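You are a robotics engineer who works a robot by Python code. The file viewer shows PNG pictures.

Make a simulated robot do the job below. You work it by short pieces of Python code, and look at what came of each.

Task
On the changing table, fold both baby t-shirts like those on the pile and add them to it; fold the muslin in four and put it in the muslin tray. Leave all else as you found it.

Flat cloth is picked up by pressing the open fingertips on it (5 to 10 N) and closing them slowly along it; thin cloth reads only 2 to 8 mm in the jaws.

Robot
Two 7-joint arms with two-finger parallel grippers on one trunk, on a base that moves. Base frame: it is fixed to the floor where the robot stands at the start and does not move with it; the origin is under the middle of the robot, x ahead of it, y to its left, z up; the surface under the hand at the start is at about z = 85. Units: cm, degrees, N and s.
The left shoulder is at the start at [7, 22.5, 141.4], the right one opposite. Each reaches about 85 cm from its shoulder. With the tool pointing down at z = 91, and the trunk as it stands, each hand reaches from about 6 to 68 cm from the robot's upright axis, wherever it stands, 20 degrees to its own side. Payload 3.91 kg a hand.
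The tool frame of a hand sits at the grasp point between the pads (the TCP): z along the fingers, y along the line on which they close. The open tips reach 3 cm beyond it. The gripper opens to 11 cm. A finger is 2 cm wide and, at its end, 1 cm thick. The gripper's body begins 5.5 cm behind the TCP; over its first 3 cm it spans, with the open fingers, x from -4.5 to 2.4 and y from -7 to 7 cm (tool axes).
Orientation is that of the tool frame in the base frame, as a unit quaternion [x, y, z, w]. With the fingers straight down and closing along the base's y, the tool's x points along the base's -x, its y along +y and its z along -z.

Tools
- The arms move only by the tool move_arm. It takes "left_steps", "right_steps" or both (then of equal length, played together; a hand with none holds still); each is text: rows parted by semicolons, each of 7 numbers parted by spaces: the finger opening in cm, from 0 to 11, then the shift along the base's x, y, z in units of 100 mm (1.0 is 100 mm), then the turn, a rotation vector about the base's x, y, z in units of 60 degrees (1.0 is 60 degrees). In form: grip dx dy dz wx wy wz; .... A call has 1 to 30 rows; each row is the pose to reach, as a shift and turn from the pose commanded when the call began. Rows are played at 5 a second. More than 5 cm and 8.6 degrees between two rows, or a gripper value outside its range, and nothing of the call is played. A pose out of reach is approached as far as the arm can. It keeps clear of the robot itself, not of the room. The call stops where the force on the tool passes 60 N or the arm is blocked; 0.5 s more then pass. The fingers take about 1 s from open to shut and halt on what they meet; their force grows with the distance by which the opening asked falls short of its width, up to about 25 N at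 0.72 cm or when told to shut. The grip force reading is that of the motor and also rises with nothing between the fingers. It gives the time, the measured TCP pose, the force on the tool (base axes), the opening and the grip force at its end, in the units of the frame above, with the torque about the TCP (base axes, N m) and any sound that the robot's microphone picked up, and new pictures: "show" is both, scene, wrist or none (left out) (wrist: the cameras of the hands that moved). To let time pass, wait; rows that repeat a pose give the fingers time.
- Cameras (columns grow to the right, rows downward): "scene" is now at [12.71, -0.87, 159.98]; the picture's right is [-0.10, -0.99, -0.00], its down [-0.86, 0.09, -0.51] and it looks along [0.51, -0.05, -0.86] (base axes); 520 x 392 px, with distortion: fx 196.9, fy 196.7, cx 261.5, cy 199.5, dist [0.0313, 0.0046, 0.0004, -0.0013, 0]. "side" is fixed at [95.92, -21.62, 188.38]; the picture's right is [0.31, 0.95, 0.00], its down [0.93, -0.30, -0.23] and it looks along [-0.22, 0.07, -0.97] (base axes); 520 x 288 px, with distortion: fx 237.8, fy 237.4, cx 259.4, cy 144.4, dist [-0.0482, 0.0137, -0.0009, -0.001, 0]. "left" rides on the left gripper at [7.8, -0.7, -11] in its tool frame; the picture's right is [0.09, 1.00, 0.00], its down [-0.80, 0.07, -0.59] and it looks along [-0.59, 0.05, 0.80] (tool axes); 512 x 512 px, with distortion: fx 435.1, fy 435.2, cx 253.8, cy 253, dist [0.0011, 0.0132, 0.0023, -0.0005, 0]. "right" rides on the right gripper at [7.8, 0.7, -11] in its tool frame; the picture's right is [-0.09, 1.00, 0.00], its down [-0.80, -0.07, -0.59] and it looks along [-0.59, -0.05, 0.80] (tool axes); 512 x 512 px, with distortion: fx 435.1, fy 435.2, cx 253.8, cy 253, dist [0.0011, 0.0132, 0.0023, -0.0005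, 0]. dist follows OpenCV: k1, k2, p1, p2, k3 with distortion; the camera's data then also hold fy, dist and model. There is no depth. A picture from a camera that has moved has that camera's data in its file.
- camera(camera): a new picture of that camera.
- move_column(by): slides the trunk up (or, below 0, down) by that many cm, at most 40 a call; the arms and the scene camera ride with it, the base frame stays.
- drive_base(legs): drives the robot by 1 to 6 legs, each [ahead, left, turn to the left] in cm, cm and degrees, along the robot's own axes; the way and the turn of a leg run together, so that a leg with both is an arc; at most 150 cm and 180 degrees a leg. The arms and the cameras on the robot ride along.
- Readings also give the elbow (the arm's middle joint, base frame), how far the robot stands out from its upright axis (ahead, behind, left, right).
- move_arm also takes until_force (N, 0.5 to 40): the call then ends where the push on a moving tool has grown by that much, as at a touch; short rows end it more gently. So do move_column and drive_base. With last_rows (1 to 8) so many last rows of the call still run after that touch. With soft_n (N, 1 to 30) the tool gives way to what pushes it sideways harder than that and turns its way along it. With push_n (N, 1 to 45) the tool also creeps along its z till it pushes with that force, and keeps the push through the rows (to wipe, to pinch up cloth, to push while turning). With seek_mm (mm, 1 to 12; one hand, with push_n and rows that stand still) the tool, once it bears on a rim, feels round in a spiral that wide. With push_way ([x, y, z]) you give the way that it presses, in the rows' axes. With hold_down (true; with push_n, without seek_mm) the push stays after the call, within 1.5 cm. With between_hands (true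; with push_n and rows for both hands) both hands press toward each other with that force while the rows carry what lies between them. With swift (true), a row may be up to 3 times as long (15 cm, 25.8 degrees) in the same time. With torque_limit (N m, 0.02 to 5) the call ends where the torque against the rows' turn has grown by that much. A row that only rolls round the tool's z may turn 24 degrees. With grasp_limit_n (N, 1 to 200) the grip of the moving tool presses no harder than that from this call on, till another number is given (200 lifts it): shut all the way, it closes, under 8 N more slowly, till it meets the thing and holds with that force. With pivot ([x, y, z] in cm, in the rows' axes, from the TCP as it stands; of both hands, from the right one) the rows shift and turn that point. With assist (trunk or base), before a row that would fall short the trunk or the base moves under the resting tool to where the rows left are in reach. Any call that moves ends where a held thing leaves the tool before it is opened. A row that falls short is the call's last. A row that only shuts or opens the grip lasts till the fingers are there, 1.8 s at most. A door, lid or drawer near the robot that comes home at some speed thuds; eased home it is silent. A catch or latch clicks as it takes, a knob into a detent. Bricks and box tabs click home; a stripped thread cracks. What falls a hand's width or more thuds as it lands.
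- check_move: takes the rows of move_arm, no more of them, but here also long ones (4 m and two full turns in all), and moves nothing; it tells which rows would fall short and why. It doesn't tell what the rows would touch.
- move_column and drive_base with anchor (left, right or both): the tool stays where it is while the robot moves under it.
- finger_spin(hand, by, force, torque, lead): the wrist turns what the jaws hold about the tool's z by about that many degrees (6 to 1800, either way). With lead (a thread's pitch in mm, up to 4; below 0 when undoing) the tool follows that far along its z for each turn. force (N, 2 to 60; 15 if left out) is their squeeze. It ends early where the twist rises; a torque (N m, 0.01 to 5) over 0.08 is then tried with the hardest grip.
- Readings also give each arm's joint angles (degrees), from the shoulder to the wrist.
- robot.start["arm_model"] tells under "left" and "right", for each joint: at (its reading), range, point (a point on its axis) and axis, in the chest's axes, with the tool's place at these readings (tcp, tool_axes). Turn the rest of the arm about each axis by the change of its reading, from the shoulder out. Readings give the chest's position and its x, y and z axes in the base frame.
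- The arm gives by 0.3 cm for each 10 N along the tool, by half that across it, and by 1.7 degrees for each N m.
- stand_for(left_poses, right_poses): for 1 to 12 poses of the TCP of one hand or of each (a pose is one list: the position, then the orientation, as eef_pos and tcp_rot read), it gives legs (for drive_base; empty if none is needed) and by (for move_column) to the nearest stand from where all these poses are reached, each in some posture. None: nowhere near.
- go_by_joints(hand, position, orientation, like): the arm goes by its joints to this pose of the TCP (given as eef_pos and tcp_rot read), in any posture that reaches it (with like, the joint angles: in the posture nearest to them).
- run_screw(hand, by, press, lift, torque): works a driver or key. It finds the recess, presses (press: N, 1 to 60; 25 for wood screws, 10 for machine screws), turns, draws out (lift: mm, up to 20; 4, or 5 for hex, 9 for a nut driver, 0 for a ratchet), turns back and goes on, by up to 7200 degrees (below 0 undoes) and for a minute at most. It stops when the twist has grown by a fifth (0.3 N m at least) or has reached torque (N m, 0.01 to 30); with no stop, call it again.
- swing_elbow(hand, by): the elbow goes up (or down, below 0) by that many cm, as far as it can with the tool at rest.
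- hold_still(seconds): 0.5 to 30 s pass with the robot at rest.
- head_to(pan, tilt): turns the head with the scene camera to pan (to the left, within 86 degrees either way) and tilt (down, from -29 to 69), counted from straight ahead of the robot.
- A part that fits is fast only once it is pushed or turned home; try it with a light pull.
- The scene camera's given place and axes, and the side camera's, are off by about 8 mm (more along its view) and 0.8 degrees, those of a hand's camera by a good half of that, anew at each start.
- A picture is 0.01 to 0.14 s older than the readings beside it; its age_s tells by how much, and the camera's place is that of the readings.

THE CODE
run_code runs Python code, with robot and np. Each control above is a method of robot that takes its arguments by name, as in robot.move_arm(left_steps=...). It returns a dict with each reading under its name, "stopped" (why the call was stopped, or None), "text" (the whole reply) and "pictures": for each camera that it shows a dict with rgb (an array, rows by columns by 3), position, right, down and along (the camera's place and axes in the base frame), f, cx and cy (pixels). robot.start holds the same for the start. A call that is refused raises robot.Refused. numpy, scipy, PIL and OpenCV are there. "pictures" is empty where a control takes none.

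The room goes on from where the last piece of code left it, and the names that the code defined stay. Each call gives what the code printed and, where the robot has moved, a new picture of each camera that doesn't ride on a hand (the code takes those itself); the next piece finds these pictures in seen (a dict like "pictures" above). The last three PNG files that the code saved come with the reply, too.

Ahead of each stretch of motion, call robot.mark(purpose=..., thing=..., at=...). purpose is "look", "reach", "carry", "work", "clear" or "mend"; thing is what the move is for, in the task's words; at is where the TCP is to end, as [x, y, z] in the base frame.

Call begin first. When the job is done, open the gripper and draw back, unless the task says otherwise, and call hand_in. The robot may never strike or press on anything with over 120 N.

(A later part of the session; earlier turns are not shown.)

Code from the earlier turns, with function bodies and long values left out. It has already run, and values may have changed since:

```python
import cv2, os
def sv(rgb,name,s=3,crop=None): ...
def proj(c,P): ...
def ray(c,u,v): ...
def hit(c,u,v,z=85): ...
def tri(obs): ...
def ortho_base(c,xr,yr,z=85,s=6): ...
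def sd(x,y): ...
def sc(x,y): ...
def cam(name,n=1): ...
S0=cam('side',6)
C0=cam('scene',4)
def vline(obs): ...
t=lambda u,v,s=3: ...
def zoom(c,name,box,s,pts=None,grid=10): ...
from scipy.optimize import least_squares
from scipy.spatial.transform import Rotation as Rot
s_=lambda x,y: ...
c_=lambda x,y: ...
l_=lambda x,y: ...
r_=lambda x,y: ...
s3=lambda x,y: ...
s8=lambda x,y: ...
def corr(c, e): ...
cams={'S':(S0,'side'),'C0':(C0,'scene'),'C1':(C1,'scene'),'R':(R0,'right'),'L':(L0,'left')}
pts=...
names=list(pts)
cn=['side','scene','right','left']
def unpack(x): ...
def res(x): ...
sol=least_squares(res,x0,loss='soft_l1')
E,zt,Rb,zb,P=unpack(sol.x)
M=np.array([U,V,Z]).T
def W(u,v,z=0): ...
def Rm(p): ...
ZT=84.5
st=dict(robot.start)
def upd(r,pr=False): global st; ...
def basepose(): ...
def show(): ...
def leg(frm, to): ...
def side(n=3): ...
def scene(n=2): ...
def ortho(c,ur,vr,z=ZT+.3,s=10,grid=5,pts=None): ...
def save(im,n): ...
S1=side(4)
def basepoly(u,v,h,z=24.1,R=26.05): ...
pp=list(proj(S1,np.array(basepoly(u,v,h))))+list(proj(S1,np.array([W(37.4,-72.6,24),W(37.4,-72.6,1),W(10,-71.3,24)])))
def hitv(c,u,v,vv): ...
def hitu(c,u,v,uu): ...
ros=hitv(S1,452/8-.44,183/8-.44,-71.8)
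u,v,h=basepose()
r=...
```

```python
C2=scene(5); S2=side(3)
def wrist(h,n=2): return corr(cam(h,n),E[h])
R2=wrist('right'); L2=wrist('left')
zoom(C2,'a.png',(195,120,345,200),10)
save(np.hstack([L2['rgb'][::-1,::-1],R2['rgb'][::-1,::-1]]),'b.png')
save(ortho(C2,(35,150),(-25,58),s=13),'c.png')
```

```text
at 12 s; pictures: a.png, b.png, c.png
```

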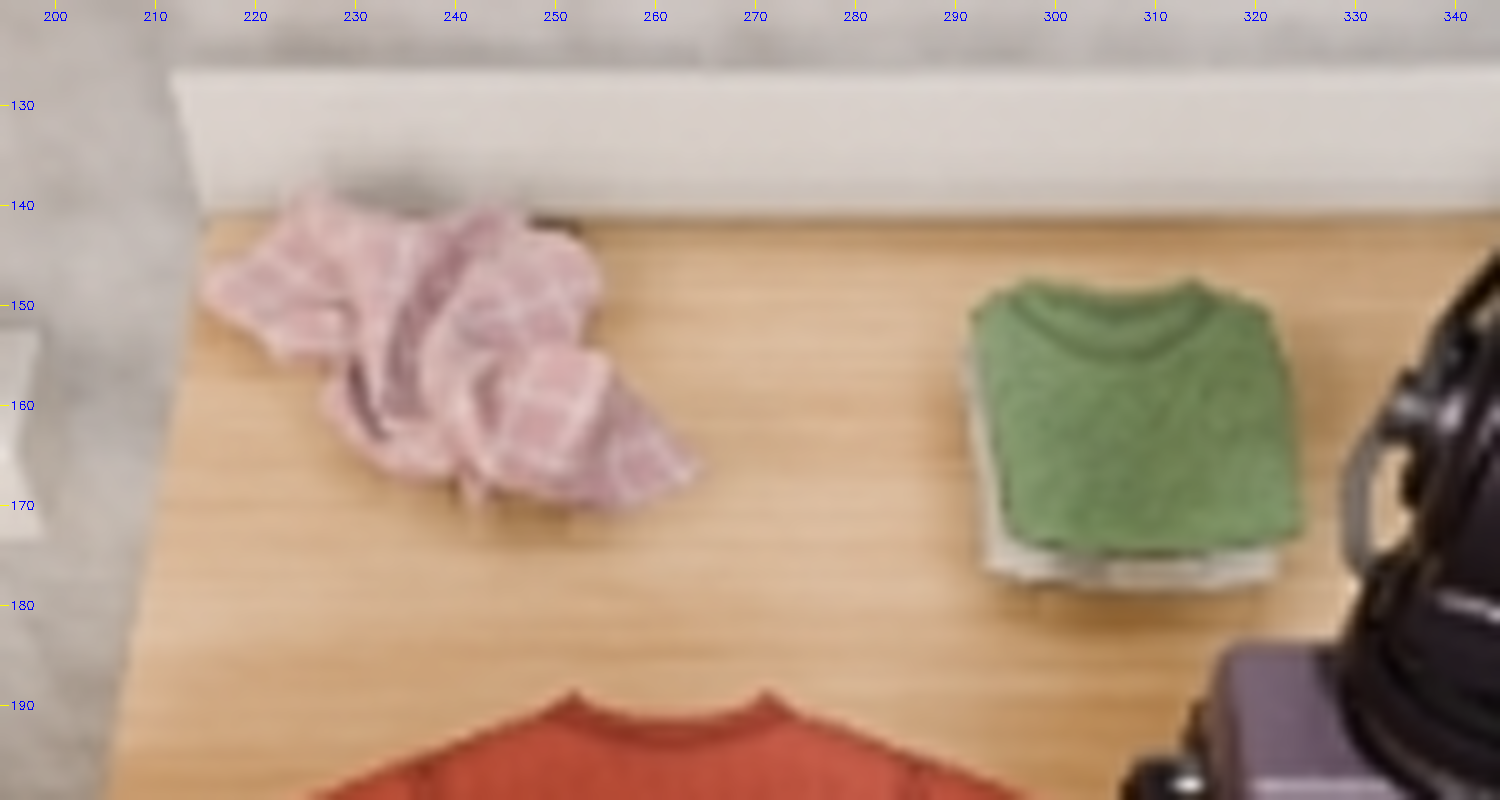

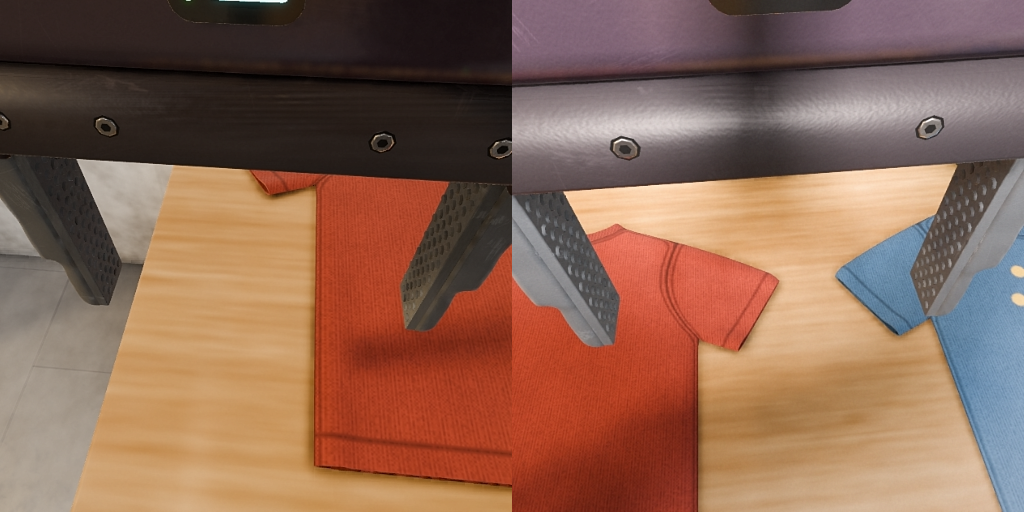

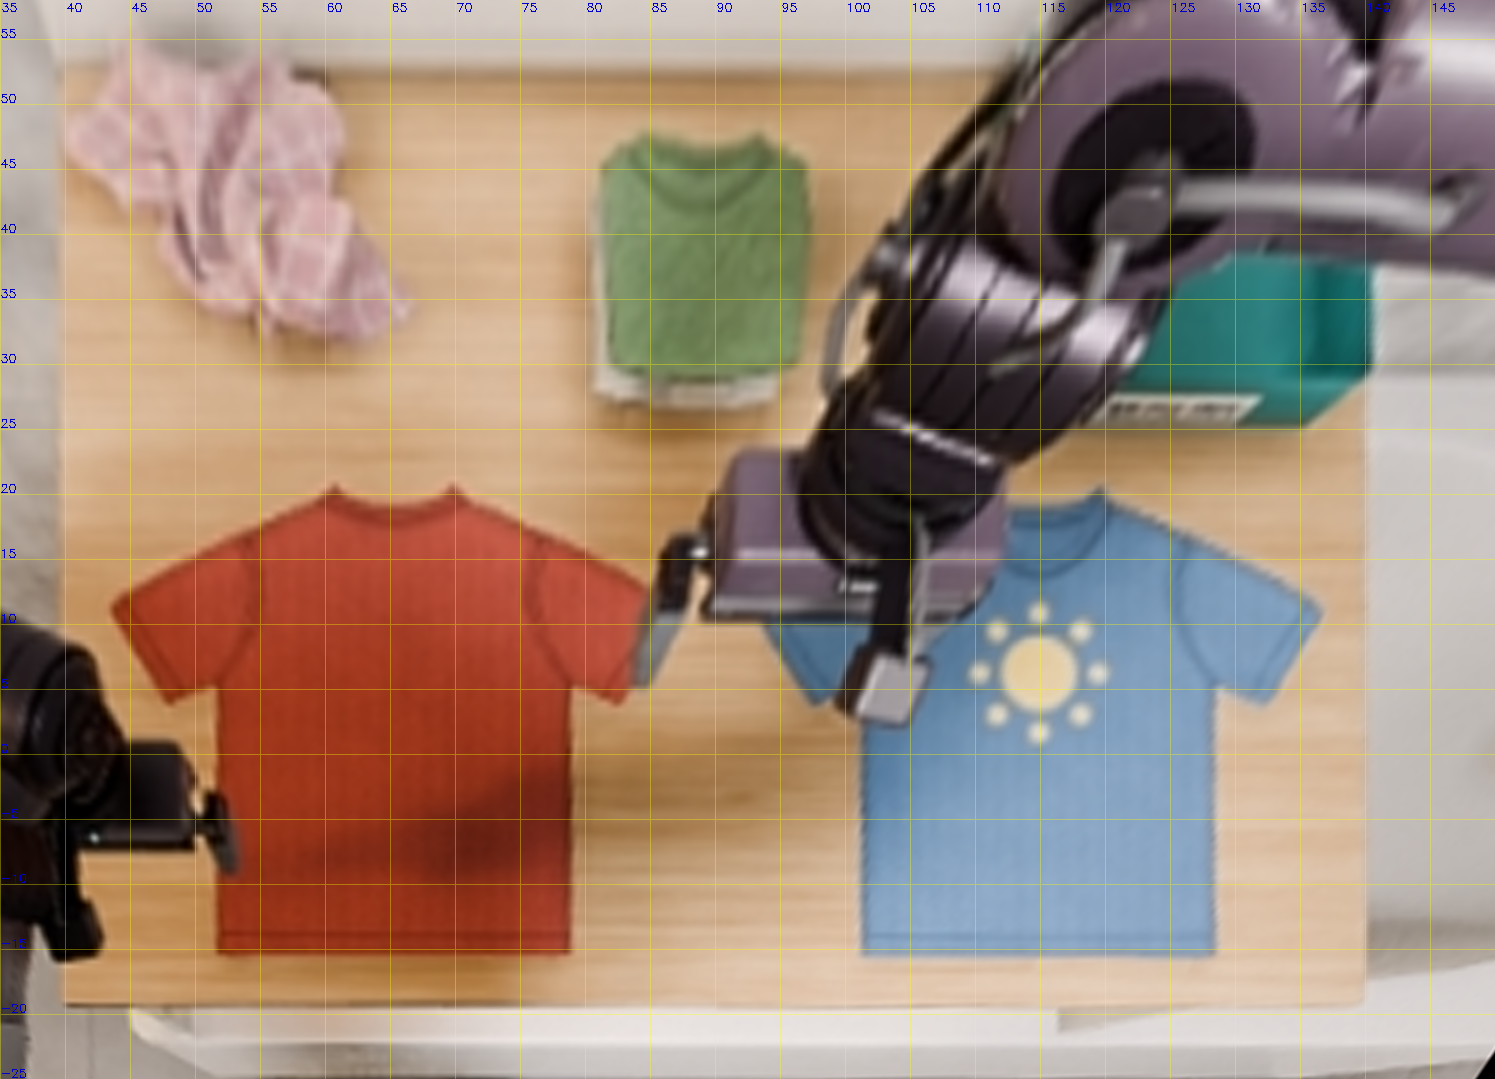

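```python
save(ortho(L2,(40,70),(-20,12),s=25),'a.png'); save(ortho(R2,(60,105),(-16,24),s=22),'b.png')
```

```text
at 12 s; pictures: a.png, b.png
```

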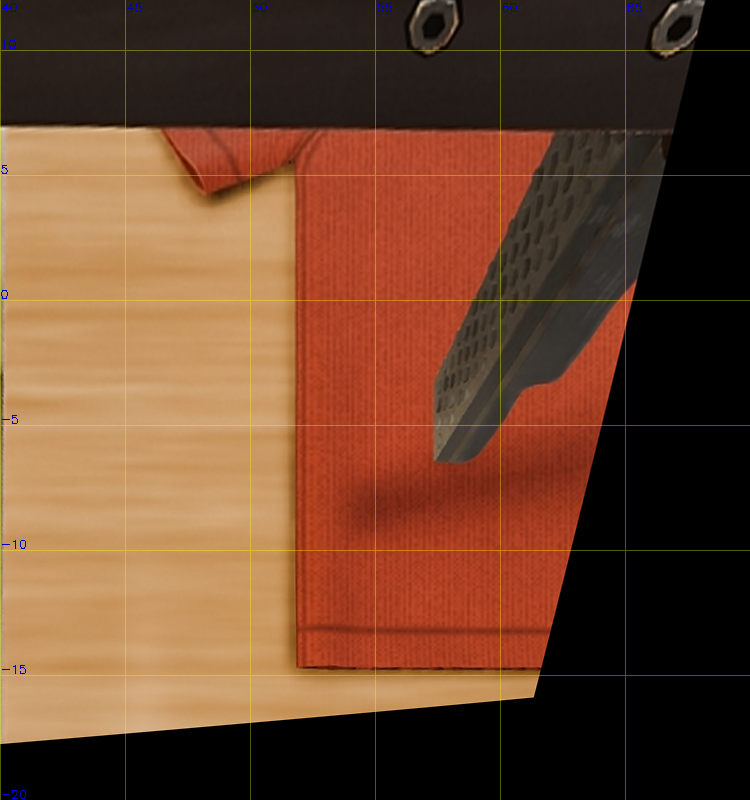

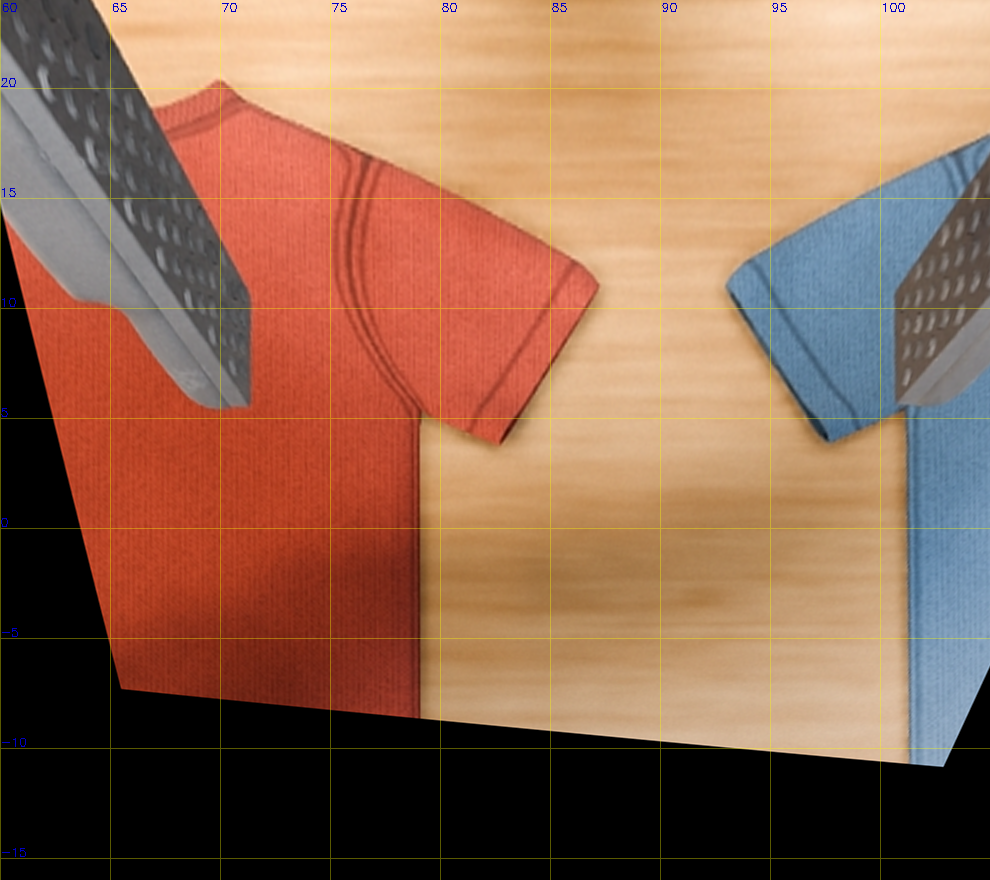

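```python
def o2p(c,x,y,u0,v1,s,z=ZT+.3): return tuple(proj(c,W(u0+x/s,v1-y/s,z)))
raw=lambda c,n:corr(c,-E[n])
obs2={
'hem':{'L2':o2p(L2,297,668,40,12,25),'C2':o2p(C2,217,954,35,58,13)},
'sli':{'L2':o2p(L2,206,194,40,12,25),'C2':o2p(C2,170,705,35,58,13)},
'pit':{'L2':o2p(L2,295,162,40,12,25),'C2':o2p(C2,217,687,35,58,13)},
'slo':{'C2':o2p(C2,109,607,35,58,13)},
'nk':{'C2':o2p(C2,335,483,35,58,13)},
'nk2':{'C2':o2p(C2,453,483,35,58,13),'R2':o2p(R2,220,79,60,24,22)},
'slo2':{'R2':o2p(R2,600,285,60,24,22)},
'sli2':{'R2':o2p(R2,499,446,60,24,22),'C2':o2p(C2,620,705,35,58,13)},
'bslo':{'R2':o2p(R2,725,285,60,24,22)},
'bsli':{'R2':o2p(R2,829,444,60,24,22),'C2':o2p(C2,815,706,35,58,13)},
'sun':{'C2':o2p(C2,1039,674,35,58,13)},
'hem2':{'C2':o2p(C2,570,954,35,58,13)},
'bhem':{'C2':o2p(C2,1215,957,35,58,13),'C1':None},
}
cams.update({'C2':(raw(C2,'scene'),'scene'),'L2':(raw(L2,'left'),'left'),'R2':(raw(R2,'right'),'right')})
for n,o in obs2.items(): pts[n][1].update(o)
def res2(x):
    E_,zt,Rb,zb,P=unpack(x[:-3]); r=[]; od=x[-3:]
    cc={k:corr(c,E_[n]) for k,(c,n) in cams.items()}
    for k in('C0','C1','R','L'):
        cc[k]['position']=cc[k]['position']+np.array([od[0],od[1],0])
    r+=list(od/0.3)
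    for n in cn:
        sg=(.5,.5) if n in('side','scene') else (.3,.3)
        r+=list(E_[n][:3]/np.array([sg[0],sg[0],sg[0]*1.5]))+list(E_[n][3:]/sg[1])
    for n,p in zip(names,P):
        kind,obs=pts[n]
        for k,uv in obs.items():
            if uv is None: continue
            r+=list((proj(cc[k],p)-uv)/(2 if k[0] in 'RL' else .5))
        if kind=='sh': r.append((p[2]-zt-.3)/.15)
        if kind=='tb': r.append((p[2]-zt)/.1)
        if kind=='fl': r.append((p[2])/.7)
    return np.array(r)
sol2=least_squares(res2,np.r_[sol.x,0,0,0],loss='soft_l1'); E,zt,_,_,P=unpack(sol2.x[:-3])
print({k:v.round(2) for k,v in E.items()},zt,sol2.x[-3:]); print(np.abs(res2(sol2.x)).max(),np.std(res2(sol2.x)))
for n,p in zip(names,P): print(n,Rm(p).round(1))
Sc=corr(S0,E['side']); C2=corr(cams['C2'][0],E['scene'])
cz=lambda x,y:(195+(x+.5)/10-.5,120+(y+.5)/10-.5)
for a,b,c in [(s_(1060,697),cz(1025,280),c_(376,337)),(s_(1056,825),cz(1195,280),c_(407,283)),(s_(813,843),cz(1303,535),c_(555,295)),(s_(826,645),cz(1008,537),c_(522,388))]:
    p,e=tri([(Sc,*a),(C2,*b),(corr(C0,E['scene']),*c)]); print(Rm(p).round(1),np.round(e,2))
```

```text
{'side': array([ 0.28, -0.61, -0.12, -0.15,  0.37,  0.4 ]), 'scene': array([ 0.22, -0.07,  0.15, -0.07, -0.22, -0.07]), 'right': array([ 0.03, -0.18, -0.05,  0.06, -0.05,  0.36]), 'left': array([ 0.06, -0.53, -0.71,  0.27,  0.08, -0.07])} 84.67219668003123 [-5.24854227e-02  1.96295034e-01  9.72913907e-16]
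1.7621192664427587 0.44326191566098594
hem [ 52.1 -15.4  85.1]
slo [43.8 10.9 85. ]
sli [48.4  3.6 85. ]
pit [52.   5.2 84.9]
nk [60.9 20.3 85. ]
nk2 [70.1 20.3 85. ]
slo2 [87.3 10.9 84.9]
sli2 [82.7  3.6 85. ]
bslo [92.9 10.8 85. ]
bsli [97.6  3.6 84.9]
sun [114.7   6.   85. ]
bnk [110.1  20.1  84.9]
hem2 [ 78.8 -15.4  85. ]
bhem [128.2 -15.6  85. ]
tc [ 40.1 -18.8  84.7]
wm [ 150.8 -119.2    0.3]
disp [136.9 -52.6   2.4]
tubw [37.2 53.9  0. ]
[83.5 43.6 88.3] [0.16 0.07 0.19]
[92.4 43.7 88.1] [0.24 0.07 0.26]
[95.2 27.4 88.2] [0.06 0.34 0.38]
[81.4 26.9 88.2] [0.14 0.15 0.14]
at 12 s; pictures: none, as the robot has not moved
```

```python
ZT=84.7
R0m=np.array([[0,-1,0],[-1,0,0],[0,0,-1.]]).T   # columns: tool x,y,z in room axes
def ori(yaw=0,tu=0,tv=0):
    # yaw about the tool, then lean so the tips point toward +u by tu and +v by tv (deg)
    return Rot.from_rotvec(np.radians([tv,-tu,0]))*Rot.from_rotvec([0,0,np.radians(yaw)])*Rot.from_matrix(R0m)
RM=Rot.from_matrix(M)
def cur(h): return Rm(st[h+'_eef_pos']), RM.inv()*Rot.from_quat(st[h+'_tcp_rot'])
def tip(h):
    p,R=cur(h); return p+R.apply([0,0,3.])
GR={'left':11.,'right':11.}
def T(u,v,z,R,g):  # waypoint from fingertip position, z above the table
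    return (np.array([u,v,ZT+z])-R.apply([0,0,3.]),R,g)
def interp(paths,step=4.0,astep=7.5,starts=None):
    n=len(next(iter(paths.values()))); out={h:[] for h in paths}
    prev={h:(starts[h] if starts else (*cur(h),GR[h])) for h in paths}
    for i in range(n):
        k=1; stp=step[i] if isinstance(step,(list,tuple)) else step
        for h in paths:
            p,R,g=paths[h][i]; p0,R0_,g0=prev[h]
            k=max(k,int(np.ceil(np.linalg.norm(p-p0)/stp-1e-6)),int(np.ceil(np.degrees((R*R0_.inv()).magnitude())/astep-1e-6)))
        for h in paths:
            p,R,g=paths[h][i]; p0,R0_,g0=prev[h]; rv=(R*R0_.inv()).as_rotvec()
            for j in range(1,k+1):
                f=j/k; gg=g0+(g-g0)*f
                if abs(g-g0)/k<0.35: gg=g
                out[h].append((p0+(p-p0)*f,Rot.from_rotvec(rv*f)*R0_,gg))
            prev[h]=paths[h][i]
    return out
def rows(h,seq):
    p0,R0_=cur(h); o=[]
    for p,R,g in seq:
        d=M@(p-p0)/10; w=M@(R*R0_.inv()).as_rotvec(degrees=True)/60
        o.append(f"{g:.2f} "+" ".join(f"{x:.4f}" for x in [*d,*w]))
    return "; ".join(o)
def check(**paths):
    r=robot.check_move(**{h+'_steps':rows(h,s) for h,s in paths.items()}); print(r['text']); return r
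def go(left=None,right=None,step=4.0,astep=7.5,pr=True,**kw):
    paths={h:s for h,s in(('left',left),('right',right)) if s}
    seq=interp(paths,step,astep); n=len(next(iter(seq.values())))
    for a in range(0,n,30):
        r=upd(robot.move_arm(**{h+'_steps':rows(h,s[a:a+30]) for h,s in seq.items()},**kw))
        for h in seq: GR[h]=seq[h][min(a+29,n-1)][2]
        ex=[l for l in r['text'].splitlines() if not l.startswith(('time_s','left_','right_','trunk tr','robot x','stands','chest','head pan'))]
        if ex: print(ex)
        if r['stopped']: break
    if pr:
        show(); print('rows',n,{h:(tip(h)-[0,0,ZT]).round(2).tolist() for h in seq},'err',{h:round(float(np.linalg.norm(cur(h)[0]-seq[h][-1][0])),2) for h in seq})
    return r
def mark(p,th,u,v,z): robot.mark(purpose=p,thing=th,at=W(u,v,ZT+z+3).round(1).tolist())
# own kinematics for planning
AM=robot.start['arm_model']
def fk(h,q):
    m=AM[h]; Rr=np.eye(3); tt=np.zeros(3); Pj=[];Ax=[]
    for i in range(7):
        a=np.array(m['axis'][i]);a=a/np.linalg.norm(a);p=np.array(m['point'][i]); Pj.append(Rr@p+tt); Ax.append(Rr@a)
        Ri=Rot.from_rotvec(a*np.radians(q[i]-m['at'][i])).as_matrix()
        tt=tt+Rr@(p-Ri@p); Rr=Rr@Ri
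    return Rr@np.array(m['tcp'])+tt,Rr@np.array(m['tool_axes']).T,np.array(Pj),np.array(Ax)
def ik(h,p,R,base,cz,q0,it=60):
    Rc=Rot.from_rotvec([0,0,np.radians(base[2])]).as_matrix(); o=np.array([base[0],base[1],cz])+Rc@[0.45,0,0]
    pt=Rc.T@(p-o); Rt=Rc.T@R.as_matrix(); lim=np.array(AM[h]['range']); q=np.clip(np.array(q0,float),lim[:,0]+2,lim[:,1]-2)
    for _ in range(it):
        pp,RR,Pj,Ax=fk(h,q); e=np.r_[pt-pp,20*Rot.from_matrix(Rt@RR.T).as_rotvec()]
        if np.linalg.norm(e)<.02: break
        J=np.vstack([np.cross(Ax,pp-Pj).T,20*Ax.T]); free=np.ones(7)
        for _2 in range(3):
            Jf=J*free; dq=Jf.T@np.linalg.solve(Jf@Jf.T+4*np.eye(6),e); dq=np.degrees(dq); dq*=min(1,12/np.abs(dq).max())
            bad=((q+dq<lim[:,0]+2)|(q+dq>lim[:,1]-2))&(free>0)
            if not bad.any(): break
            free[bad]=0
        q=np.clip(q+dq,lim[:,0]+2,lim[:,1]-2)
    return q,np.linalg.norm(e),Pj@Rc.T+o
def sim(paths,base=None,cz=None,q0=None,starts=None):
    base=base or basepose(); cz=cz or st['chest position'][2]
    for h,s in paths.items():
        q=(q0 or {}).get(h,st[h+'_joint angles']); prev=starts[h] if starts else (*cur(h),GR[h])
        for wp in s:
            for p,R,g in interp({h:[wp]},starts={h:prev})[h]: q,e,Pj=ik(h,p,R,base,cz,q)
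            prev=wp; print(h[0],wp[0].round(0),'err %.1f'%e,q.round().astype(int),'elb',Pj[3].round(),'wr',Pj[5].round())
Lp=[T(77.1,-13.2,6,ori(),3),T(77.1,-13.2,0,ori(),3),T(73,-13.2,4,ori(0,15),3),T(69,-13.2,1,ori(0,30),3),T(64,-13.2,6,ori(0,30),3)]
Rp=[T(84.3,9.5,6,ori(),3),T(84.3,9.5,0,ori(),3),T(73,9.5,9,ori(0,15),3),T(62,9.5,1,ori(0,30),3),T(57,9.5,6,ori(0,30),3)]
check(left=Lp,right=Rp)
sim({'left':Lp,'right':Rp}); sim({'left':Lp,'right':Rp},cz=130)
```

```text
left hand would fall short: row 4 (row 4: the arm would meet the robot's body; short by 2.9 cm and 8.0 degrees; another posture of the arm reaches the last pose; with assist the robot looks for a place from which the rows are in reach)
right hand would fall short: row 4, 5 (row 4: the arm would meet the robot's body; short by 11.2 cm and 12.0 degrees; no clear posture reaches the last pose from here; it does with the base 14.1 cm ahead and 14.1 to the left; with assist the robot looks for a place from which the rows are in reach)
l [ 77. -13.  94.] err 0.0 [  5  -8 -51  85 -13 -94  64] elb [ 48. -34. 112.] wr [ 77. -13. 113.]
l [ 77. -13.  88.] err 0.0 [  7  -8 -53  74 -12 -84  65] elb [ 48. -33. 112.] wr [ 77. -13. 107.]
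l [ 72. -13.  92.] err 0.0 [-10  -5 -32  95 -24 -81  55] elb [ 46. -42. 112.] wr [ 67. -13. 110.]
l [ 68. -13.  88.] err 0.0 [-19 -16  -4  94 -44 -71  41] elb [ 51. -46. 113.] wr [ 58. -13. 105.]
l [ 62. -13.  93.] err 0.5 [-16 -21  10 101 -80 -78  65] elb [ 53. -44. 114.] wr [ 53. -14. 110.]
r [84. 10. 94.] err 0.0 [  80   24 -118   63  -57    5  133] elb [ 98. -11. 135.] wr [ 84.   9. 113.]
r [84. 10. 88.] err 0.0 [  72   17 -120   51  -51    7  130] elb [ 95. -11. 132.] wr [ 84.   9. 107.]
r [72. 10. 97.] err 0.0 [  79   -5 -120   44  -74    4  143] elb [ 83.  -9. 135.] wr [ 67.   9. 115.]
r [60. 10. 88.] err 3.7 [ 45 -20 -50  22 -15 -81  59] elb [ 76. -19. 122.] wr [ 54.   6. 107.]
r [56. 10. 93.] err 4.9 [ 43 -20 -49  34 -15 -89  60] elb [ 76. -19. 121.] wr [ 51.   5. 112.]
l [ 77. -13.  94.] err 0.0 [   8  -10  -54   99    1 -112   54] elb [ 49. -33. 101.] wr [ 77. -13. 113.]
l [ 77. -13.  88.] err 0.0 [   6   -8  -54   92    1 -103   54] elb [ 48. -34. 101.] wr [ 77. -13. 107.]
l [ 72. -13.  92.] err 0.0 [-10  -8 -38 112  -2 -99  38] elb [ 48. -42. 101.] wr [ 67. -13. 110.]
l [ 68. -13.  88.] err 0.0 [-23 -21 -25 113  44 -92 -29] elb [ 54. -47. 104.] wr [ 58. -13. 105.]
l [ 62. -13.  93.] err 0.0 [ -20  -11  -25  124   45 -104  -24] elb [ 49. -46. 102.] wr [ 53. -13. 110.]
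r [84. 10. 94.] err 0.0 [  96   29 -121   78  -63   11  141] elb [100. -11. 132.] wr [ 84.   9. 113.]
r [84. 10. 88.] err 0.0 [  89   26 -123   72  -58    9  139] elb [ 99. -11. 129.] wr [ 84.   9. 107.]
r [72. 10. 97.] err 0.0 [  96    0 -121   62  -79   13  151] elb [ 85.  -8. 132.] wr [ 67.  10. 115.]
r [60. 10. 88.] err 5.2 [  78  -21 -117   35  -81   -4  147] elb [ 75. -12. 124.] wr [ 57.   6. 106.]
r [56. 10. 93.] err 7.1 [  86  -21 -115   43  -81    1  153] elb [ 75. -11. 127.] wr [ 54.   5. 112.]
at 12 s; pictures: scene, side
```

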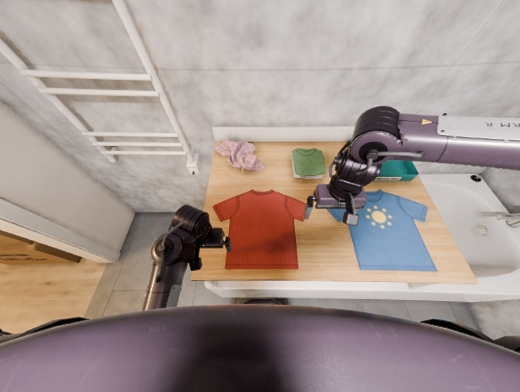

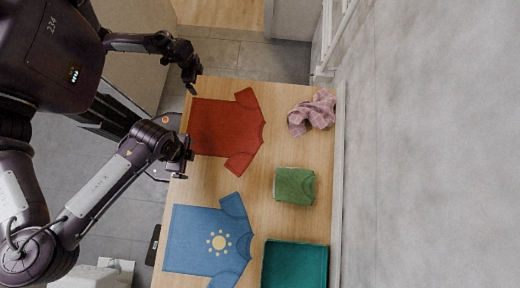

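```python
def segd(a,b,c,d):
    s=np.linspace(0,1,12)[:,None]; A=a+(b-a)*s; B=c+(d-c)*s
    return np.linalg.norm(A[:,None]-B[None],axis=2).min()
def evalp(paths,base,cz,q0=None,pr=False):
    Q={};worst=0;marg=99;elz=999;dmin=99
    n=len(next(iter(paths.values())))
    for h in paths: Q[h]=(q0 or {}).get(h,st[h+'_joint angles'])
    for i in range(n):
        PP={}
        for h,s in paths.items():
            p,R,g=s[i]; q,e,Pj=ik(h,p,R,base,cz,Q[h],it=40); Q[h]=q; PP[h]=(Pj,p); lim=np.array(AM[h]['range'])
            m=np.minimum(q-lim[:,0],lim[:,1]-q); worst=max(worst,e); marg=min(marg,m.min()); elz=min(elz,Pj[3][2])
            if pr: print(h[0],p.round(0),'err %.1f'%e,q.round().astype(int),'elb',Pj[3].round(),'wr',Pj[5].round())
        if len(PP)==2:
            a,pa=PP['left'];b,pb=PP['right']
            A=[a[3],a[4],a[5],pa];B=[b[3],b[4],b[5],pb]
            dmin=min(dmin,min(segd(A[i],A[i+1],B[j],B[j+1]) for i in range(3) for j in range(3)))
    return round(worst,1),round(marg),round(elz),round(dmin)
def sidefold(c,sg,tilt=25):
    near=[T(c+sg*11.6,-13.2,0,ori(),3),T(c+sg*7.5,-13.2,4,ori(0,sg*tilt/2),3),T(c+sg*3.5,-13.2,1,ori(0,sg*tilt),3),T(c-sg*0.5,-13.2,5,ori(0,sg*tilt),3)]
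    far=[T(c+sg*18.8,9.5,0,ori(),3),T(c+sg*7.5,9.5,9,ori(0,sg*tilt/2),3),T(c-sg*3.5,9.5,1,ori(0,sg*tilt),3),T(c-sg*7.5,9.5,5,ori(0,sg*tilt),3)]
    return near,far
n1,f1=sidefold(65.5,1); n2,f2=sidefold(65.5,-1)
for bu in (65,72,80,88):
  for hd in (105,120,135):
    print(bu,hd,[evalp({'left':n1+n2,'right':f1+f2},(bu,-45,hd),cz) for cz in (124,133)])
```

```text
65 105 [(np.float64(8.4), 2, 94, 16), (np.float64(3.1), 2, 103, 17)]
65 120 [(np.float64(7.0), 2, 94, 21), (np.float64(3.5), 2, 103, 22)]
65 135 [(np.float64(8.7), 2, 96, 23), (np.float64(4.3), 2, 104, 23)]
72 105 [(np.float64(7.7), 2, 94, 17), (np.float64(4.0), 2, 103, 17)]
72 120 [(np.float64(6.4), 2, 94, 20), (np.float64(2.4), 2, 103, 18)]
72 135 [(np.float64(11.4), 2, 95, 23), (np.float64(3.3), 2, 104, 23)]
80 105 [(np.float64(7.4), 2, 94, 17), (np.float64(8.1), 2, 103, 16)]
80 120 [(np.float64(5.6), 2, 94, 16), (np.float64(3.5), 2, 103, 17)]
80 135 [(np.float64(5.6), 2, 95, 20), (np.float64(2.5), 2, 104, 18)]
88 105 [(np.float64(11.3), 2, 94, 16), (np.float64(12.6), 3, 103, 18)]
88 120 [(np.float64(6.7), 2, 94, 17), (np.float64(8.0), 2, 103, 18)]
88 135 [(np.float64(4.1), 2, 96, 15), (np.float64(12.3), 2, 104, 16)]
at 12 s; pictures: none, as the robot has not moved
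```

```python
evalp({'left':n1+n2,'right':f1+f2},(72,-45,120),133,pr=True)
for paths in [(n1,f1),(n2,f2)]:
    fm=lambda s:[[*W(*p).round(2).tolist(),*(RM*R).as_quat().round(4).tolist()] for p,R,g in s]
    for a,b in (paths,paths[::-1]):
        r=robot.stand_for(left_poses=fm(a),right_poses=fm(b)); print(r['text'])
```

```text
l [ 77. -13.  88.] err 0.0 [  6 -17 -61  78 -23 -96  56] elb [ 56. -42. 105.] wr [ 77. -13. 107.]
r [84. 10. 88.] err 0.0 [  85   66 -121   95  -55   -5  148] elb [104.  -3. 131.] wr [ 84.   9. 107.]
l [ 72. -13.  92.] err 0.0 [ -7 -17 -42  94 -30 -99  42] elb [ 58. -47. 105.] wr [ 68. -13. 110.]
r [72. 10. 97.] err 0.0 [  93   41 -114   90  -80    0  169] elb [ 92.   2. 133.] wr [ 68.   9. 115.]
l [ 68. -13.  88.] err 0.0 [-15 -21 -30  96  -3 -94  -1] elb [ 62. -49. 106.] wr [ 60. -13. 106.]
r [61. 10. 88.] err 0.0 [  79   -2 -127   38  -82   14  162] elb [ 71.  -4. 126.] wr [ 53.   9. 106.]
l [ 64. -13.  92.] err 0.0 [ -14  -21  -27  103    1 -103   -6] elb [ 61. -49. 106.] wr [ 56. -13. 110.]
r [57. 10. 92.] err 0.0 [  83  -11 -141   32  -82   31  162] elb [ 67.  -6. 128.] wr [ 49.   9. 110.]
l [ 54. -13.  88.] err 0.0 [ -1   1 -38 100   1 -99   7] elb [ 49. -49. 103.] wr [ 54. -13. 107.]
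r [47. 10. 88.] err 0.0 [  79   -8 -128   31  -60   23  169] elb [ 69.  -6. 126.] wr [ 47.  10. 107.]
l [ 59. -13.  92.] err 0.0 [  12    4  -59  100    3 -109   25] elb [ 45. -44. 104.] wr [ 63. -13. 110.]
r [59. 10. 97.] err 0.0 [  88   39 -107   87  -59    2  169] elb [ 91.   2. 132.] wr [ 63.   9. 115.]
l [ 63. -13.  88.] err 0.0 [  21   -2  -76   86    3 -111   38] elb [ 46. -39. 105.] wr [ 71. -13. 106.]
r [70. 10. 88.] err 0.0 [  76   62 -112   94  -34    3  150] elb [102.  -2. 128.] wr [ 78.  10. 106.]
l [ 67. -13.  92.] err 2.4 [  20   -6  -76   88    0 -111   42] elb [ 48. -38. 105.] wr [ 74. -14. 109.]
r [74. 10. 92.] err 0.0 [  81   71 -112  101  -40    5  148] elb [106.  -4. 131.] wr [ 82.   9. 110.]
legs: None
by: None
legs: None
by: None
legs: None
by: None
legs: None
by: None
at 12 s; pictures: scene, side
```

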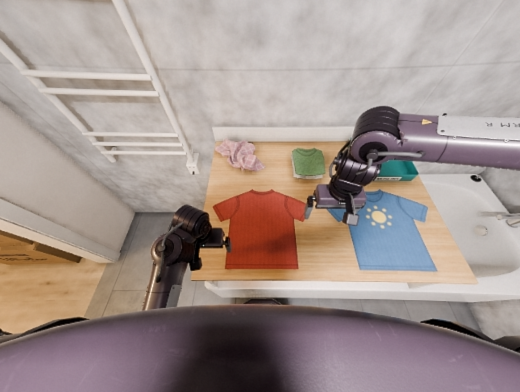

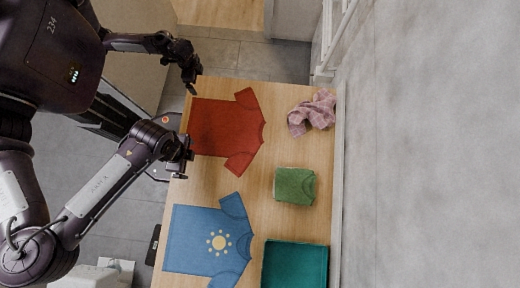

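```python
def rodr(a,t):
    K=np.array([[0,-a[2],a[1]],[a[2],0,-a[0]],[-a[1],a[0],0]]); return np.eye(3)+np.sin(t)*K+(1-np.cos(t))*K@K
KM={h:dict(a=np.array(AM[h]['axis'])/np.linalg.norm(AM[h]['axis'],axis=1)[:,None],p=np.array(AM[h]['point']),at=np.array(AM[h]['at']),tcp=np.array(AM[h]['tcp']),ax=np.array(AM[h]['tool_axes']).T) for h in('left','right')}
def fk(h,q):
    m=KM[h]; Rr=np.eye(3); tt=np.zeros(3); Pj=np.zeros((7,3));Ax=np.zeros((7,3)); dq=np.radians(q-m['at'])
    for i in range(7):
        a=m['a'][i];p=m['p'][i]; Pj[i]=Rr@p+tt; Ax[i]=Rr@a
        Ri=rodr(a,dq[i]); tt=tt+Rr@(p-Ri@p); Rr=Rr@Ri
    return Rr@m['tcp']+tt,Rr@m['ax'],Pj,Ax
LIM=np.array(AM['left']['range']); LIM2=LIM.copy(); LIM2[1,0]=-12
def ik(h,p,R,base,cz,q0,it=40,ns=True):
    Rc=rodr([0,0,1],np.radians(base[2])); o=np.array([base[0],base[1],cz])+Rc@[0.45,0,0]
    pt=Rc.T@(p-o); Rt=Rc.T@R.as_matrix(); lim=LIM2; q=np.clip(np.array(q0,float),lim[:,0]+2,lim[:,1]-2)
    for k in range(it):
        pp,RR,Pj,Ax=fk(h,q); e=np.r_[pt-pp,20*cv2.Rodrigues(Rt@RR.T)[0].ravel()]
        J=np.vstack([np.cross(Ax,pp-Pj).T,20*Ax.T]); free=np.ones(7)
        g=np.zeros(7)
        if ns and k<it-12:
            g=np.radians(np.clip(25-(q-lim[:,0]),0,None)-np.clip(25-(lim[:,1]-q),0,None))*.4; g[3]=min(g[3],0)
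        if np.linalg.norm(e)<.02 and not g.any(): break
        for _2 in range(3):
            Jf=J*free; Jp=Jf.T@np.linalg.inv(Jf@Jf.T+2*np.eye(6)); dq=np.degrees(Jp@e+(g*free-Jp@(Jf@g))); dq*=min(1,12/(np.abs(dq).max()+1e-9))
            bad=((q+dq<lim[:,0]+2)|(q+dq>lim[:,1]-2))&(free>0)
            if not bad.any(): break
            free[bad]=0
        q=np.clip(q+dq,lim[:,0]+2,lim[:,1]-2)
    return q,float(np.linalg.norm(e)),Pj@Rc.T+o
def flip(s): return [(p,R*Rot.from_rotvec([0,0,np.pi]),g) for p,R,g in s]
# mirror of the right posture
qr=np.array(st['right_joint angles']); pr_,Rr_,Pr_,_=fk('right',qr)
import itertools
best=[]
for sg in itertools.product([1,-1],repeat=5):
    q=qr*np.array([1,1,sg[0],1,sg[1],sg[2],sg[3]]); pl,Rl,Pl,_=fk('left',q)
    best.append((np.linalg.norm(pl-pr_*[1,-1,1])+np.linalg.norm(Rl-Rr_),sg[:4]))
print(sorted(best)[:4])
import time;t0=time.time()
seeds={'out':[90,50,-110,100,-60,0,150],'outf':[90,50,-110,100,-60,0,-30],'down':[20,10,-20,90,0,-90,30],'mid':[50,40,-70,90,-40,-50,100]}
print(evalp({'left':n1+n2},(72,-45,120),133,q0={'left':seeds['out']},pr=True),time.time()-t0)
```

```text
[(np.float64(0.17414148640524862), (1, 1, 1, 1)), (np.float64(0.17414148640524862), (1, 1, 1, 1)), (np.float64(0.33796794412507314), (1, 1, -1, 1)), (np.float64(0.33796794412507314), (1, 1, -1, 1))]
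l [ 77. -13.  88.] err 4.3 [ 37  -9 -81  79 -79 -53 133] elb [ 46. -31. 110.] wr [ 72. -16. 106.]
l [ 72. -13.  92.] err 0.0 [  69   -8 -102   87  -68  -14  152] elb [ 40. -23. 122.] wr [ 68. -13. 110.]
l [ 68. -13.  88.] err 0.0 [  63    9 -100   91  -56  -10  135] elb [ 33. -29. 119.] wr [ 60. -13. 106.]
l [ 64. -13.  92.] err 0.0 [ 69  16 -99  98 -59  -6 137] elb [ 30. -30. 122.] wr [ 56. -13. 110.]
l [ 54. -13.  88.] err 0.0 [  81    8 -117   94  -62  -11  146] elb [ 32. -26. 128.] wr [ 54. -13. 107.]
l [ 59. -13.  92.] err 0.0 [  85   -9 -116   91  -76   -9  162] elb [ 40. -22. 130.] wr [ 63. -13. 110.]
l [ 63. -13.  88.] err 5.6 [  76   -9 -115   88  -76  -21  160] elb [ 41. -22. 125.] wr [ 65. -15. 107.]
l [ 67. -13.  92.] err 7.6 [  80   -9 -111   94  -76  -17  163] elb [ 40. -22. 127.] wr [ 66. -15. 111.]
(7.6, 5, 110, 99) 0.0808255672454834
at 12 s; pictures: none, as the robot has not moved
```

```python
def ev1(h,s,base,cz,seedn):
    best=None
    for sn in seedn:
        q=seeds[sn]; worst=0;marg=99
        for i,(p,R,g) in enumerate(s):
            q,e,Pj=ik(h,p,R,base,cz,q,it=45 if i==0 else 28); worst=max(worst,e); marg=min(marg,np.minimum(q-LIM2[:,0],LIM2[:,1]-q)[[0,1,2,4,5,6]].min())
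            if Pj[3][2]<94: worst=9
            if worst>.5: break
        sc=marg if worst<.5 else -1
        if best is None or sc>best[0]: best=(int(sc),sn)
    return best
t0=time.time()
for bu in (62,72,82,92):
  for hd in (90,105,120,135,150):
    o=[]
    for cz in (128,138):
        b=(bu,-45,hd)
        o.append([ev1('left',n1,b,cz,['down','mid']),ev1('right',flip(f1),b,cz,['outf']),ev1('left',n2,b,cz,['down','mid']),ev1('right',flip(f2),b,cz,['outf'])])
    print(bu,hd,[[x[0] for x in oo] for oo in o])
print(time.time()-t0)
```

```text
62 90 [[-1, -1, -1, -1], [-1, -1, -1, -1]]
62 105 [[-1, -1, -1, 5], [-1, 2, -1, -1]]
62 120 [[-1, 6, -1, 24], [-1, 8, -1, 25]]
62 135 [[-1, -1, -1, 18], [-1, 11, -1, 24]]
62 150 [[-1, 8, -1, 13], [-1, 10, -1, 19]]
72 90 [[2, -1, -1, -1], [7, -1, -1, -1]]
72 105 [[2, -1, -1, -1], [3, -1, -1, -1]]
72 120 [[-1, 2, -1, 9], [-1, -1, 3, -1]]
72 135 [[-1, 2, -1, 23], [-1, 9, -1, 25]]
72 150 [[-1, -1, -1, 15], [-1, 10, -1, 24]]
82 90 [[-1, -1, -1, -1], [11, -1, 4, -1]]
82 105 [[2, -1, -1, -1], [14, -1, 4, -1]]
82 120 [[2, -1, -1, -1], [3, -1, 7, -1]]
82 135 [[-1, 2, -1, 12], [-1, -1, 5, -1]]
82 150 [[-1, -1, -1, 22], [-1, 8, -1, 26]]
92 90 [[4, -1, -1, -1], [17, -1, 3, -1]]
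92 105 [[9, -1, -1, -1], [19, -1, 9, -1]]
92 120 [[16, -1, 7, -1], [16, -1, 11, -1]]
92 135 [[2, -1, -1, -1], [2, -1, 7, -1]]
92 150 [[-1, -1, -1, 2], [-1, -1, -1, -1]]
3.1465842723846436
at 12 s; pictures: none, as the robot has not moved
```

```python
LIM2[1,0]=-16
def reach(h,p,R,base,cz,sn=('down','mid','out','outf')):
    ok=[]
    for s in sn:
        for RR in (R,R*Rot.from_rotvec([0,0,np.pi])):
            q,e,Pj=ik(h,p,RR,base,cz,seeds[s],it=50)
            if e<.3 and Pj[3][2]>93: ok.append(s[0]); break
    return ok
for cz in (122,132,142):
  for tu in (0,-25,25):
    print('cz',cz,'tips toward right by',tu)
    for x in range(70,19,-10):
        line=''
        for y in range(30,-26,-5):
            p,R,_=T(-y,x,0,ori(0,tu),0); ok=reach('left',p,R,(0,0,90),cz,('down','outf'))
            line+=''.join(ok).ljust(3,'.')+' '
        print(x,line)
print('   '+''.join(str(y).ljust(4) for y in range(30,-26,-5)))
```

```text
cz 122 tips toward right by 0
70 d.. d.. d.. d.. d.. ... ... ... ... ... ... ... 
60 do. do. do. do. do. do. o.. ... ... ... ... ... 
50 o.. o.. o.. o.. o.. o.. do. do. o.. ... ... ... 
40 o.. o.. o.. o.. o.. o.. o.. o.. o.. ... ... ... 
30 o.. o.. o.. o.. o.. o.. o.. o.. o.. ... ... ... 
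20 ... ... ... ... ... do. o.. o.. o.. ... ... ... 
cz 122 tips toward right by -25
70 do. d.. do. ... ... ... ... ... ... ... ... ... 
60 do. do. do. do. d.. d.. ... ... ... ... ... ... 
50 o.. o.. o.. o.. o.. o.. ... ... ... ... ... ... 
40 o.. o.. o.. o.. o.. o.. ... ... ... ... ... ... 
30 o.. o.. o.. o.. o.. o.. ... ... ... ... ... ... 
20 ... ... o.. o.. o.. ... ... ... ... ... ... ... 
cz 122 tips toward right by 25
70 ... d.. do. do. do. d.. ... ... ... ... ... ... 
60 do. do. do. do. do. o.. o.. o.. do. do. ... ... 
50 o.. o.. o.. o.. o.. do. do. o.. o.. o.. do. ... 
40 o.. o.. o.. o.. o.. o.. o.. o.. do. o.. o.. do. 
30 o.. o.. o.. o.. do. o.. o.. o.. o.. do. o.. o.. 
20 o.. o.. ... ... ... ... do. do. do. o.. o.. do. 
cz 132 tips toward right by 0
70 ... ... ... ... ... ... ... ... ... ... ... ... 
60 do. do. do. do. do. do. do. ... ... ... ... ... 
50 do. do. do. do. do. do. do. do. ... ... ... ... 
40 do. do. do. do. do. do. do. do. do. ... ... ... 
30 do. do. do. do. do. do. do. do. do. do. ... ... 
20 do. do. do. do. do. do. do. do. do. d.. d.. ... 
cz 132 tips toward right by -25
70 ... ... ... ... ... ... ... ... ... ... ... ... 
60 do. do. do. d.. do. ... ... ... ... ... ... ... 
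50 do. do. do. do. do. d.. d.. ... ... ... ... ... 
40 do. do. do. do. do. o.. ... d.. ... ... ... ... 
30 do. do. do. o.. o.. o.. ... ... ... ... ... ... 
20 do. do. do. do. o.. ... ... ... ... ... ... ... 
cz 132 tips toward right by 25
70 ... ... ... ... ... ... ... ... ... ... ... ... 
60 do. do. do. do. do. do. do. do. o.. ... ... ... 
50 do. do. do. do. do. o.. do. do. do. do. do. ... 
40 do. do. do. do. do. do. o.. o.. do. do. do. do. 
30 o.. do. do. do. do. do. do. o.. do. do. do. do. 
20 o.. o.. do. do. do. o.. do. do. do. do. do. do. 
cz 142 tips toward right by 0
70 ... ... ... ... ... ... ... ... ... ... ... ... 
60 do. do. do. do. do. do. ... ... ... ... ... ... 
50 do. do. do. do. do. do. do. do. ... ... ... ... 
40 do. do. do. do. do. do. do. do. do. ... ... ... 
30 do. do. do. do. do. do. do. do. do. do. ... ... 
20 do. do. do. do. do. do. do. do. do. do. do. ... 
cz 142 tips toward right by -25
70 ... ... ... ... ... ... ... ... ... ... ... ... 
60 do. do. do. ... ... ... ... ... ... ... ... ... 
50 do. do. do. do. do. do. ... ... ... ... ... ... 
40 do. do. do. do. do. do. do. ... ... ... ... ... 
30 do. do. do. do. do. do. d.. d.. ... ... ... ... 
20 do. do. do. do. do. do. do. do. do. ... ... ... 
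cz 142 tips toward right by 25
70 ... ... ... ... ... ... ... ... ... ... ... ... 
60 ... do. do. do. do. do. do. ... ... ... ... ... 
50 do. do. do. do. do. do. do. do. do. do. ... ... 
40 do. do. do. do. do. do. do. do. do. do. do. ... 
30 do. o.. o.. o.. do. do. do. do. do. do. do. do. 
20 do. o.. do. do. do. do. do. do. do. do. do. do. 
   30  25  20  15  10  5   0   -5  -10 -15 -20 -25
at 12 s; pictures: none, as the robot has not moved
```

```python
def sidefold(c,sg,tn=22,tf=15,tv=12):
    near=[T(c+sg*11.6,-13.2,0,ori(),3),T(c+sg*7.5,-13.2,4,ori(0,sg*tn/2),3),T(c+sg*3.5,-13.2,1,ori(0,sg*tn),3),T(c+sg*2.5,-13.2,5,ori(0,sg*tn),3)]
    far=[T(c+sg*18.8,9.5,0,ori(0,0,tv),3),T(c+sg*7.5,9.5,9,ori(0,sg*tf/2,tv),3),T(c-sg*3,9.5,1,ori(0,sg*tf,tv),3),T(c-sg*4,9.5,5,ori(0,sg*tf,tv),3)]
    return near,far
n1,f1=sidefold(65.5,1); n2,f2=sidefold(65.5,-1)
LIM2[1,0]=-20
for cz in (132,140):
 for bu in (74,79,84,89):
  o=[]
  for hd in (110,115,120,125,130,135):
    b=(bu,-44.5,hd)
    o.append([x[0] for x in [ev1('left',n1,b,cz,['down','mid']),ev1('right',flip(f1),b,cz,['outf']),ev1('left',n2,b,cz,['down','mid']),ev1('right',flip(f2),b,cz,['outf'])]])
  print(cz,bu,o)
```

```text
132 74 [[6, 11, -1, 3], [4, 13, -1, 3], [3, 14, -1, 15], [2, 14, -1, 22], [-1, 12, -1, 23], [-1, 9, -1, 23]]
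132 79 [[7, 2, -1, -1], [9, 9, -1, 2], [4, 12, 2, -1], [3, 13, -1, 8], [2, 13, -1, 20], [-1, 11, 2, 22]]
132 84 [[9, 2, -1, -1], [12, 2, 2, -1], [12, 7, 6, -1], [7, 10, 5, -1], [3, 12, 3, 2], [2, 12, 4, 14]]
132 89 [[13, -1, 4, -1], [15, 2, 7, -1], [18, 5, 10, -1], [14, 2, 10, -1], [8, 7, 7, -1], [4, 10, 6, -1]]
140 74 [[2, 9, 8, -1], [2, 14, 8, -1], [2, 16, 9, 2], [2, 16, 11, 16], [-1, 17, 12, 26], [-1, 17, 9, 25]]
140 79 [[11, -1, 9, -1], [9, 2, 10, -1], [8, 13, 11, -1], [-1, 15, 12, -1], [-1, 16, 13, 5], [-1, 16, 14, 22]]
140 84 [[15, -1, 11, -1], [14, -1, 12, -1], [12, -1, 13, -1], [7, 6, 13, -1], [-1, 13, 14, -1], [-1, 15, 15, -1]]
140 89 [[17, -1, 14, -1], [17, -1, 14, -1], [12, -1, 15, -1], [11, -1, 16, -1], [9, -1, 17, -1], [9, 11, 16, -1]]
at 12 s; pictures: none, as the robot has not moved
```

```python
mark('reach','red baby t-shirt',71,-1,18)
r=upd(robot.drive_base(legs=[leg(basepose(),(79.5,-44.8,126))]),1); print(r['text'].splitlines()[-1])
r=upd(robot.move_column(by=-5),1)
def chk(**paths):
    r=robot.check_move(**{h+'_steps':rows(h,s) for h,s in paths.items()}); print(r['text'])
mid=(np.array([80,6,100.]),ori(100,0,6),3)
chk(left=[T(60,-20,8,ori(20),3),T(77.1,-13.2,6,ori(),3)]+n1,right=[mid]+flip([T(84.3,9.5,6,ori(0,0,12),3)]+f1))
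```

```text
t 14.6 stopped None base uvh [ 79.7 -45.  125.8] chest z 141.36 out [45.0, 26.0, 28.0, 52.0]
left uvz [ 46.65 -26.97  98.07] w 10.99 ff 0.2 F [ 1.8 -1.9 -1.1] elb [ 64. -58. 113.] q [-21, -3, -4, 121, -22, -101, 25]
right uvz [ 72.13  -0.86 110.72] w 10.99 ff 0.1 F [ 2.3 -0.2  1.1] elb [100.   4. 144.] q [100, 50, -110, 119, -76, 0, 158]
head pan, tilt: [0.0, 58.0]
t 15.9 stopped None base uvh [ 79.8 -45.  125.8] chest z 136.34 out [45.0, 26.0, 28.0, 52.0]
left uvz [ 46.77 -27.    93.15] w 10.99 ff 0.0 F [1.2 0.4 1.9] elb [ 64. -58. 108.] q [-21, -3, -4, 121, -22, -101, 25]
right uvz [ 72.28  -0.83 105.82] w 10.99 ff 0.0 F [1.8 0.4 3.1] elb [100.   4. 139.] q [100, 50, -110, 119, -76, 0, 158]
left hand would fall short: row 2, 3, 4, 5, 6 (row 2: the arm would meet the robot's body; short by 5.2 cm and 6.0 degrees; another posture of the arm reaches the last pose; with assist the robot looks for a place from which the rows are in reach)
at 16 s; pictures: scene, side
```

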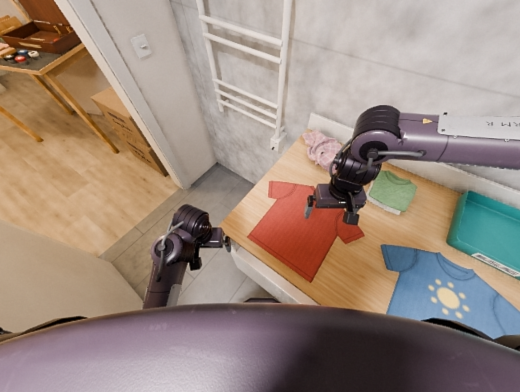

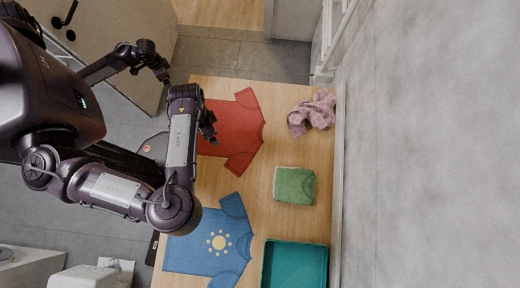

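```python
def chk(pr=True,**paths):
    r=robot.check_move(**{h+'_steps':rows(h,s) for h,s in paths.items()})
    if pr: print(r['text'])
    return r['text']
for u_,R_ in [(77.1,ori()),(74,ori()),(72,ori()),(77.1,ori(0,15)),(77.1,ori(0,0,15)),(77.1,ori(0,10,15)),(77.1,ori(90,20)),(77.1,ori(0,0,-15))]:
    print(u_,end=' '); chk(left=[T(u_,-13.2,3,R_,3),T(u_,-13.2,0,R_,3)])
chk(left=n1[2:]); chk(left=n2); chk(right=[mid]+flip(f1+f2))
```

```text
77.1 left hand would fall short: row 1, 2 (row 1: the arm would meet the robot's body; short by 3.4 cm and 4.0 degrees; the last pose is in reach with the trunk moved by -20.0 cm; with assist the robot looks for a place from which the rows are in reach)
74 left hand would fall short: row 1 (row 1: the arm would meet the robot's body; short by 1.6 cm and 2.0 degrees; another posture of the arm reaches the last pose; with assist the robot looks for a place from which the rows are in reach)
72 left hand would fall short: row 1 (row 1: the arm would meet the robot's body; short by 0.6 cm and 1.0 degrees; another posture of the arm reaches the last pose; with assist the robot looks for a place from which the rows are in reach)
77.1 left hand would fall short: row 1, 2 (row 1: the arm would meet the robot's body; short by 10.2 cm and 12.0 degrees; another posture of the arm reaches the last pose; with assist the robot looks for a place from which the rows are in reach)
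77.1 every row is in reach
77.1 every row is in reach
77.1 left hand would fall short: row 1, 2 (row 1: the arm would meet the robot's body; short by 11.3 cm and 20.0 degrees; another posture of the arm reaches the last pose; with assist the robot looks for a place from which the rows are in reach)
77.1 left hand would fall short: row 1, 2 (row 1: the arm would meet the robot's body; short by 11.6 cm and 13.0 degrees; the last pose is in reach with the trunk moved by -55.0 cm; with assist the robot looks for a place from which the rows are in reach)
left hand would fall short: row 1, 2 (row 1: the arm would meet the robot's body; short by 19.6 cm and 32.0 degrees; another posture of the arm reaches the last pose; with assist the robot looks for a place from which the rows are in reach)
every row is in reach
right hand would fall short: row 6 (row 6: joint 3 at its end (1 is at the shoulder); short by 0.8 cm and 1.0 degrees; another posture of the arm reaches the last pose; with assist the robot looks for a place from which the rows are in reach)
at 16 s; pictures: scene, side
```

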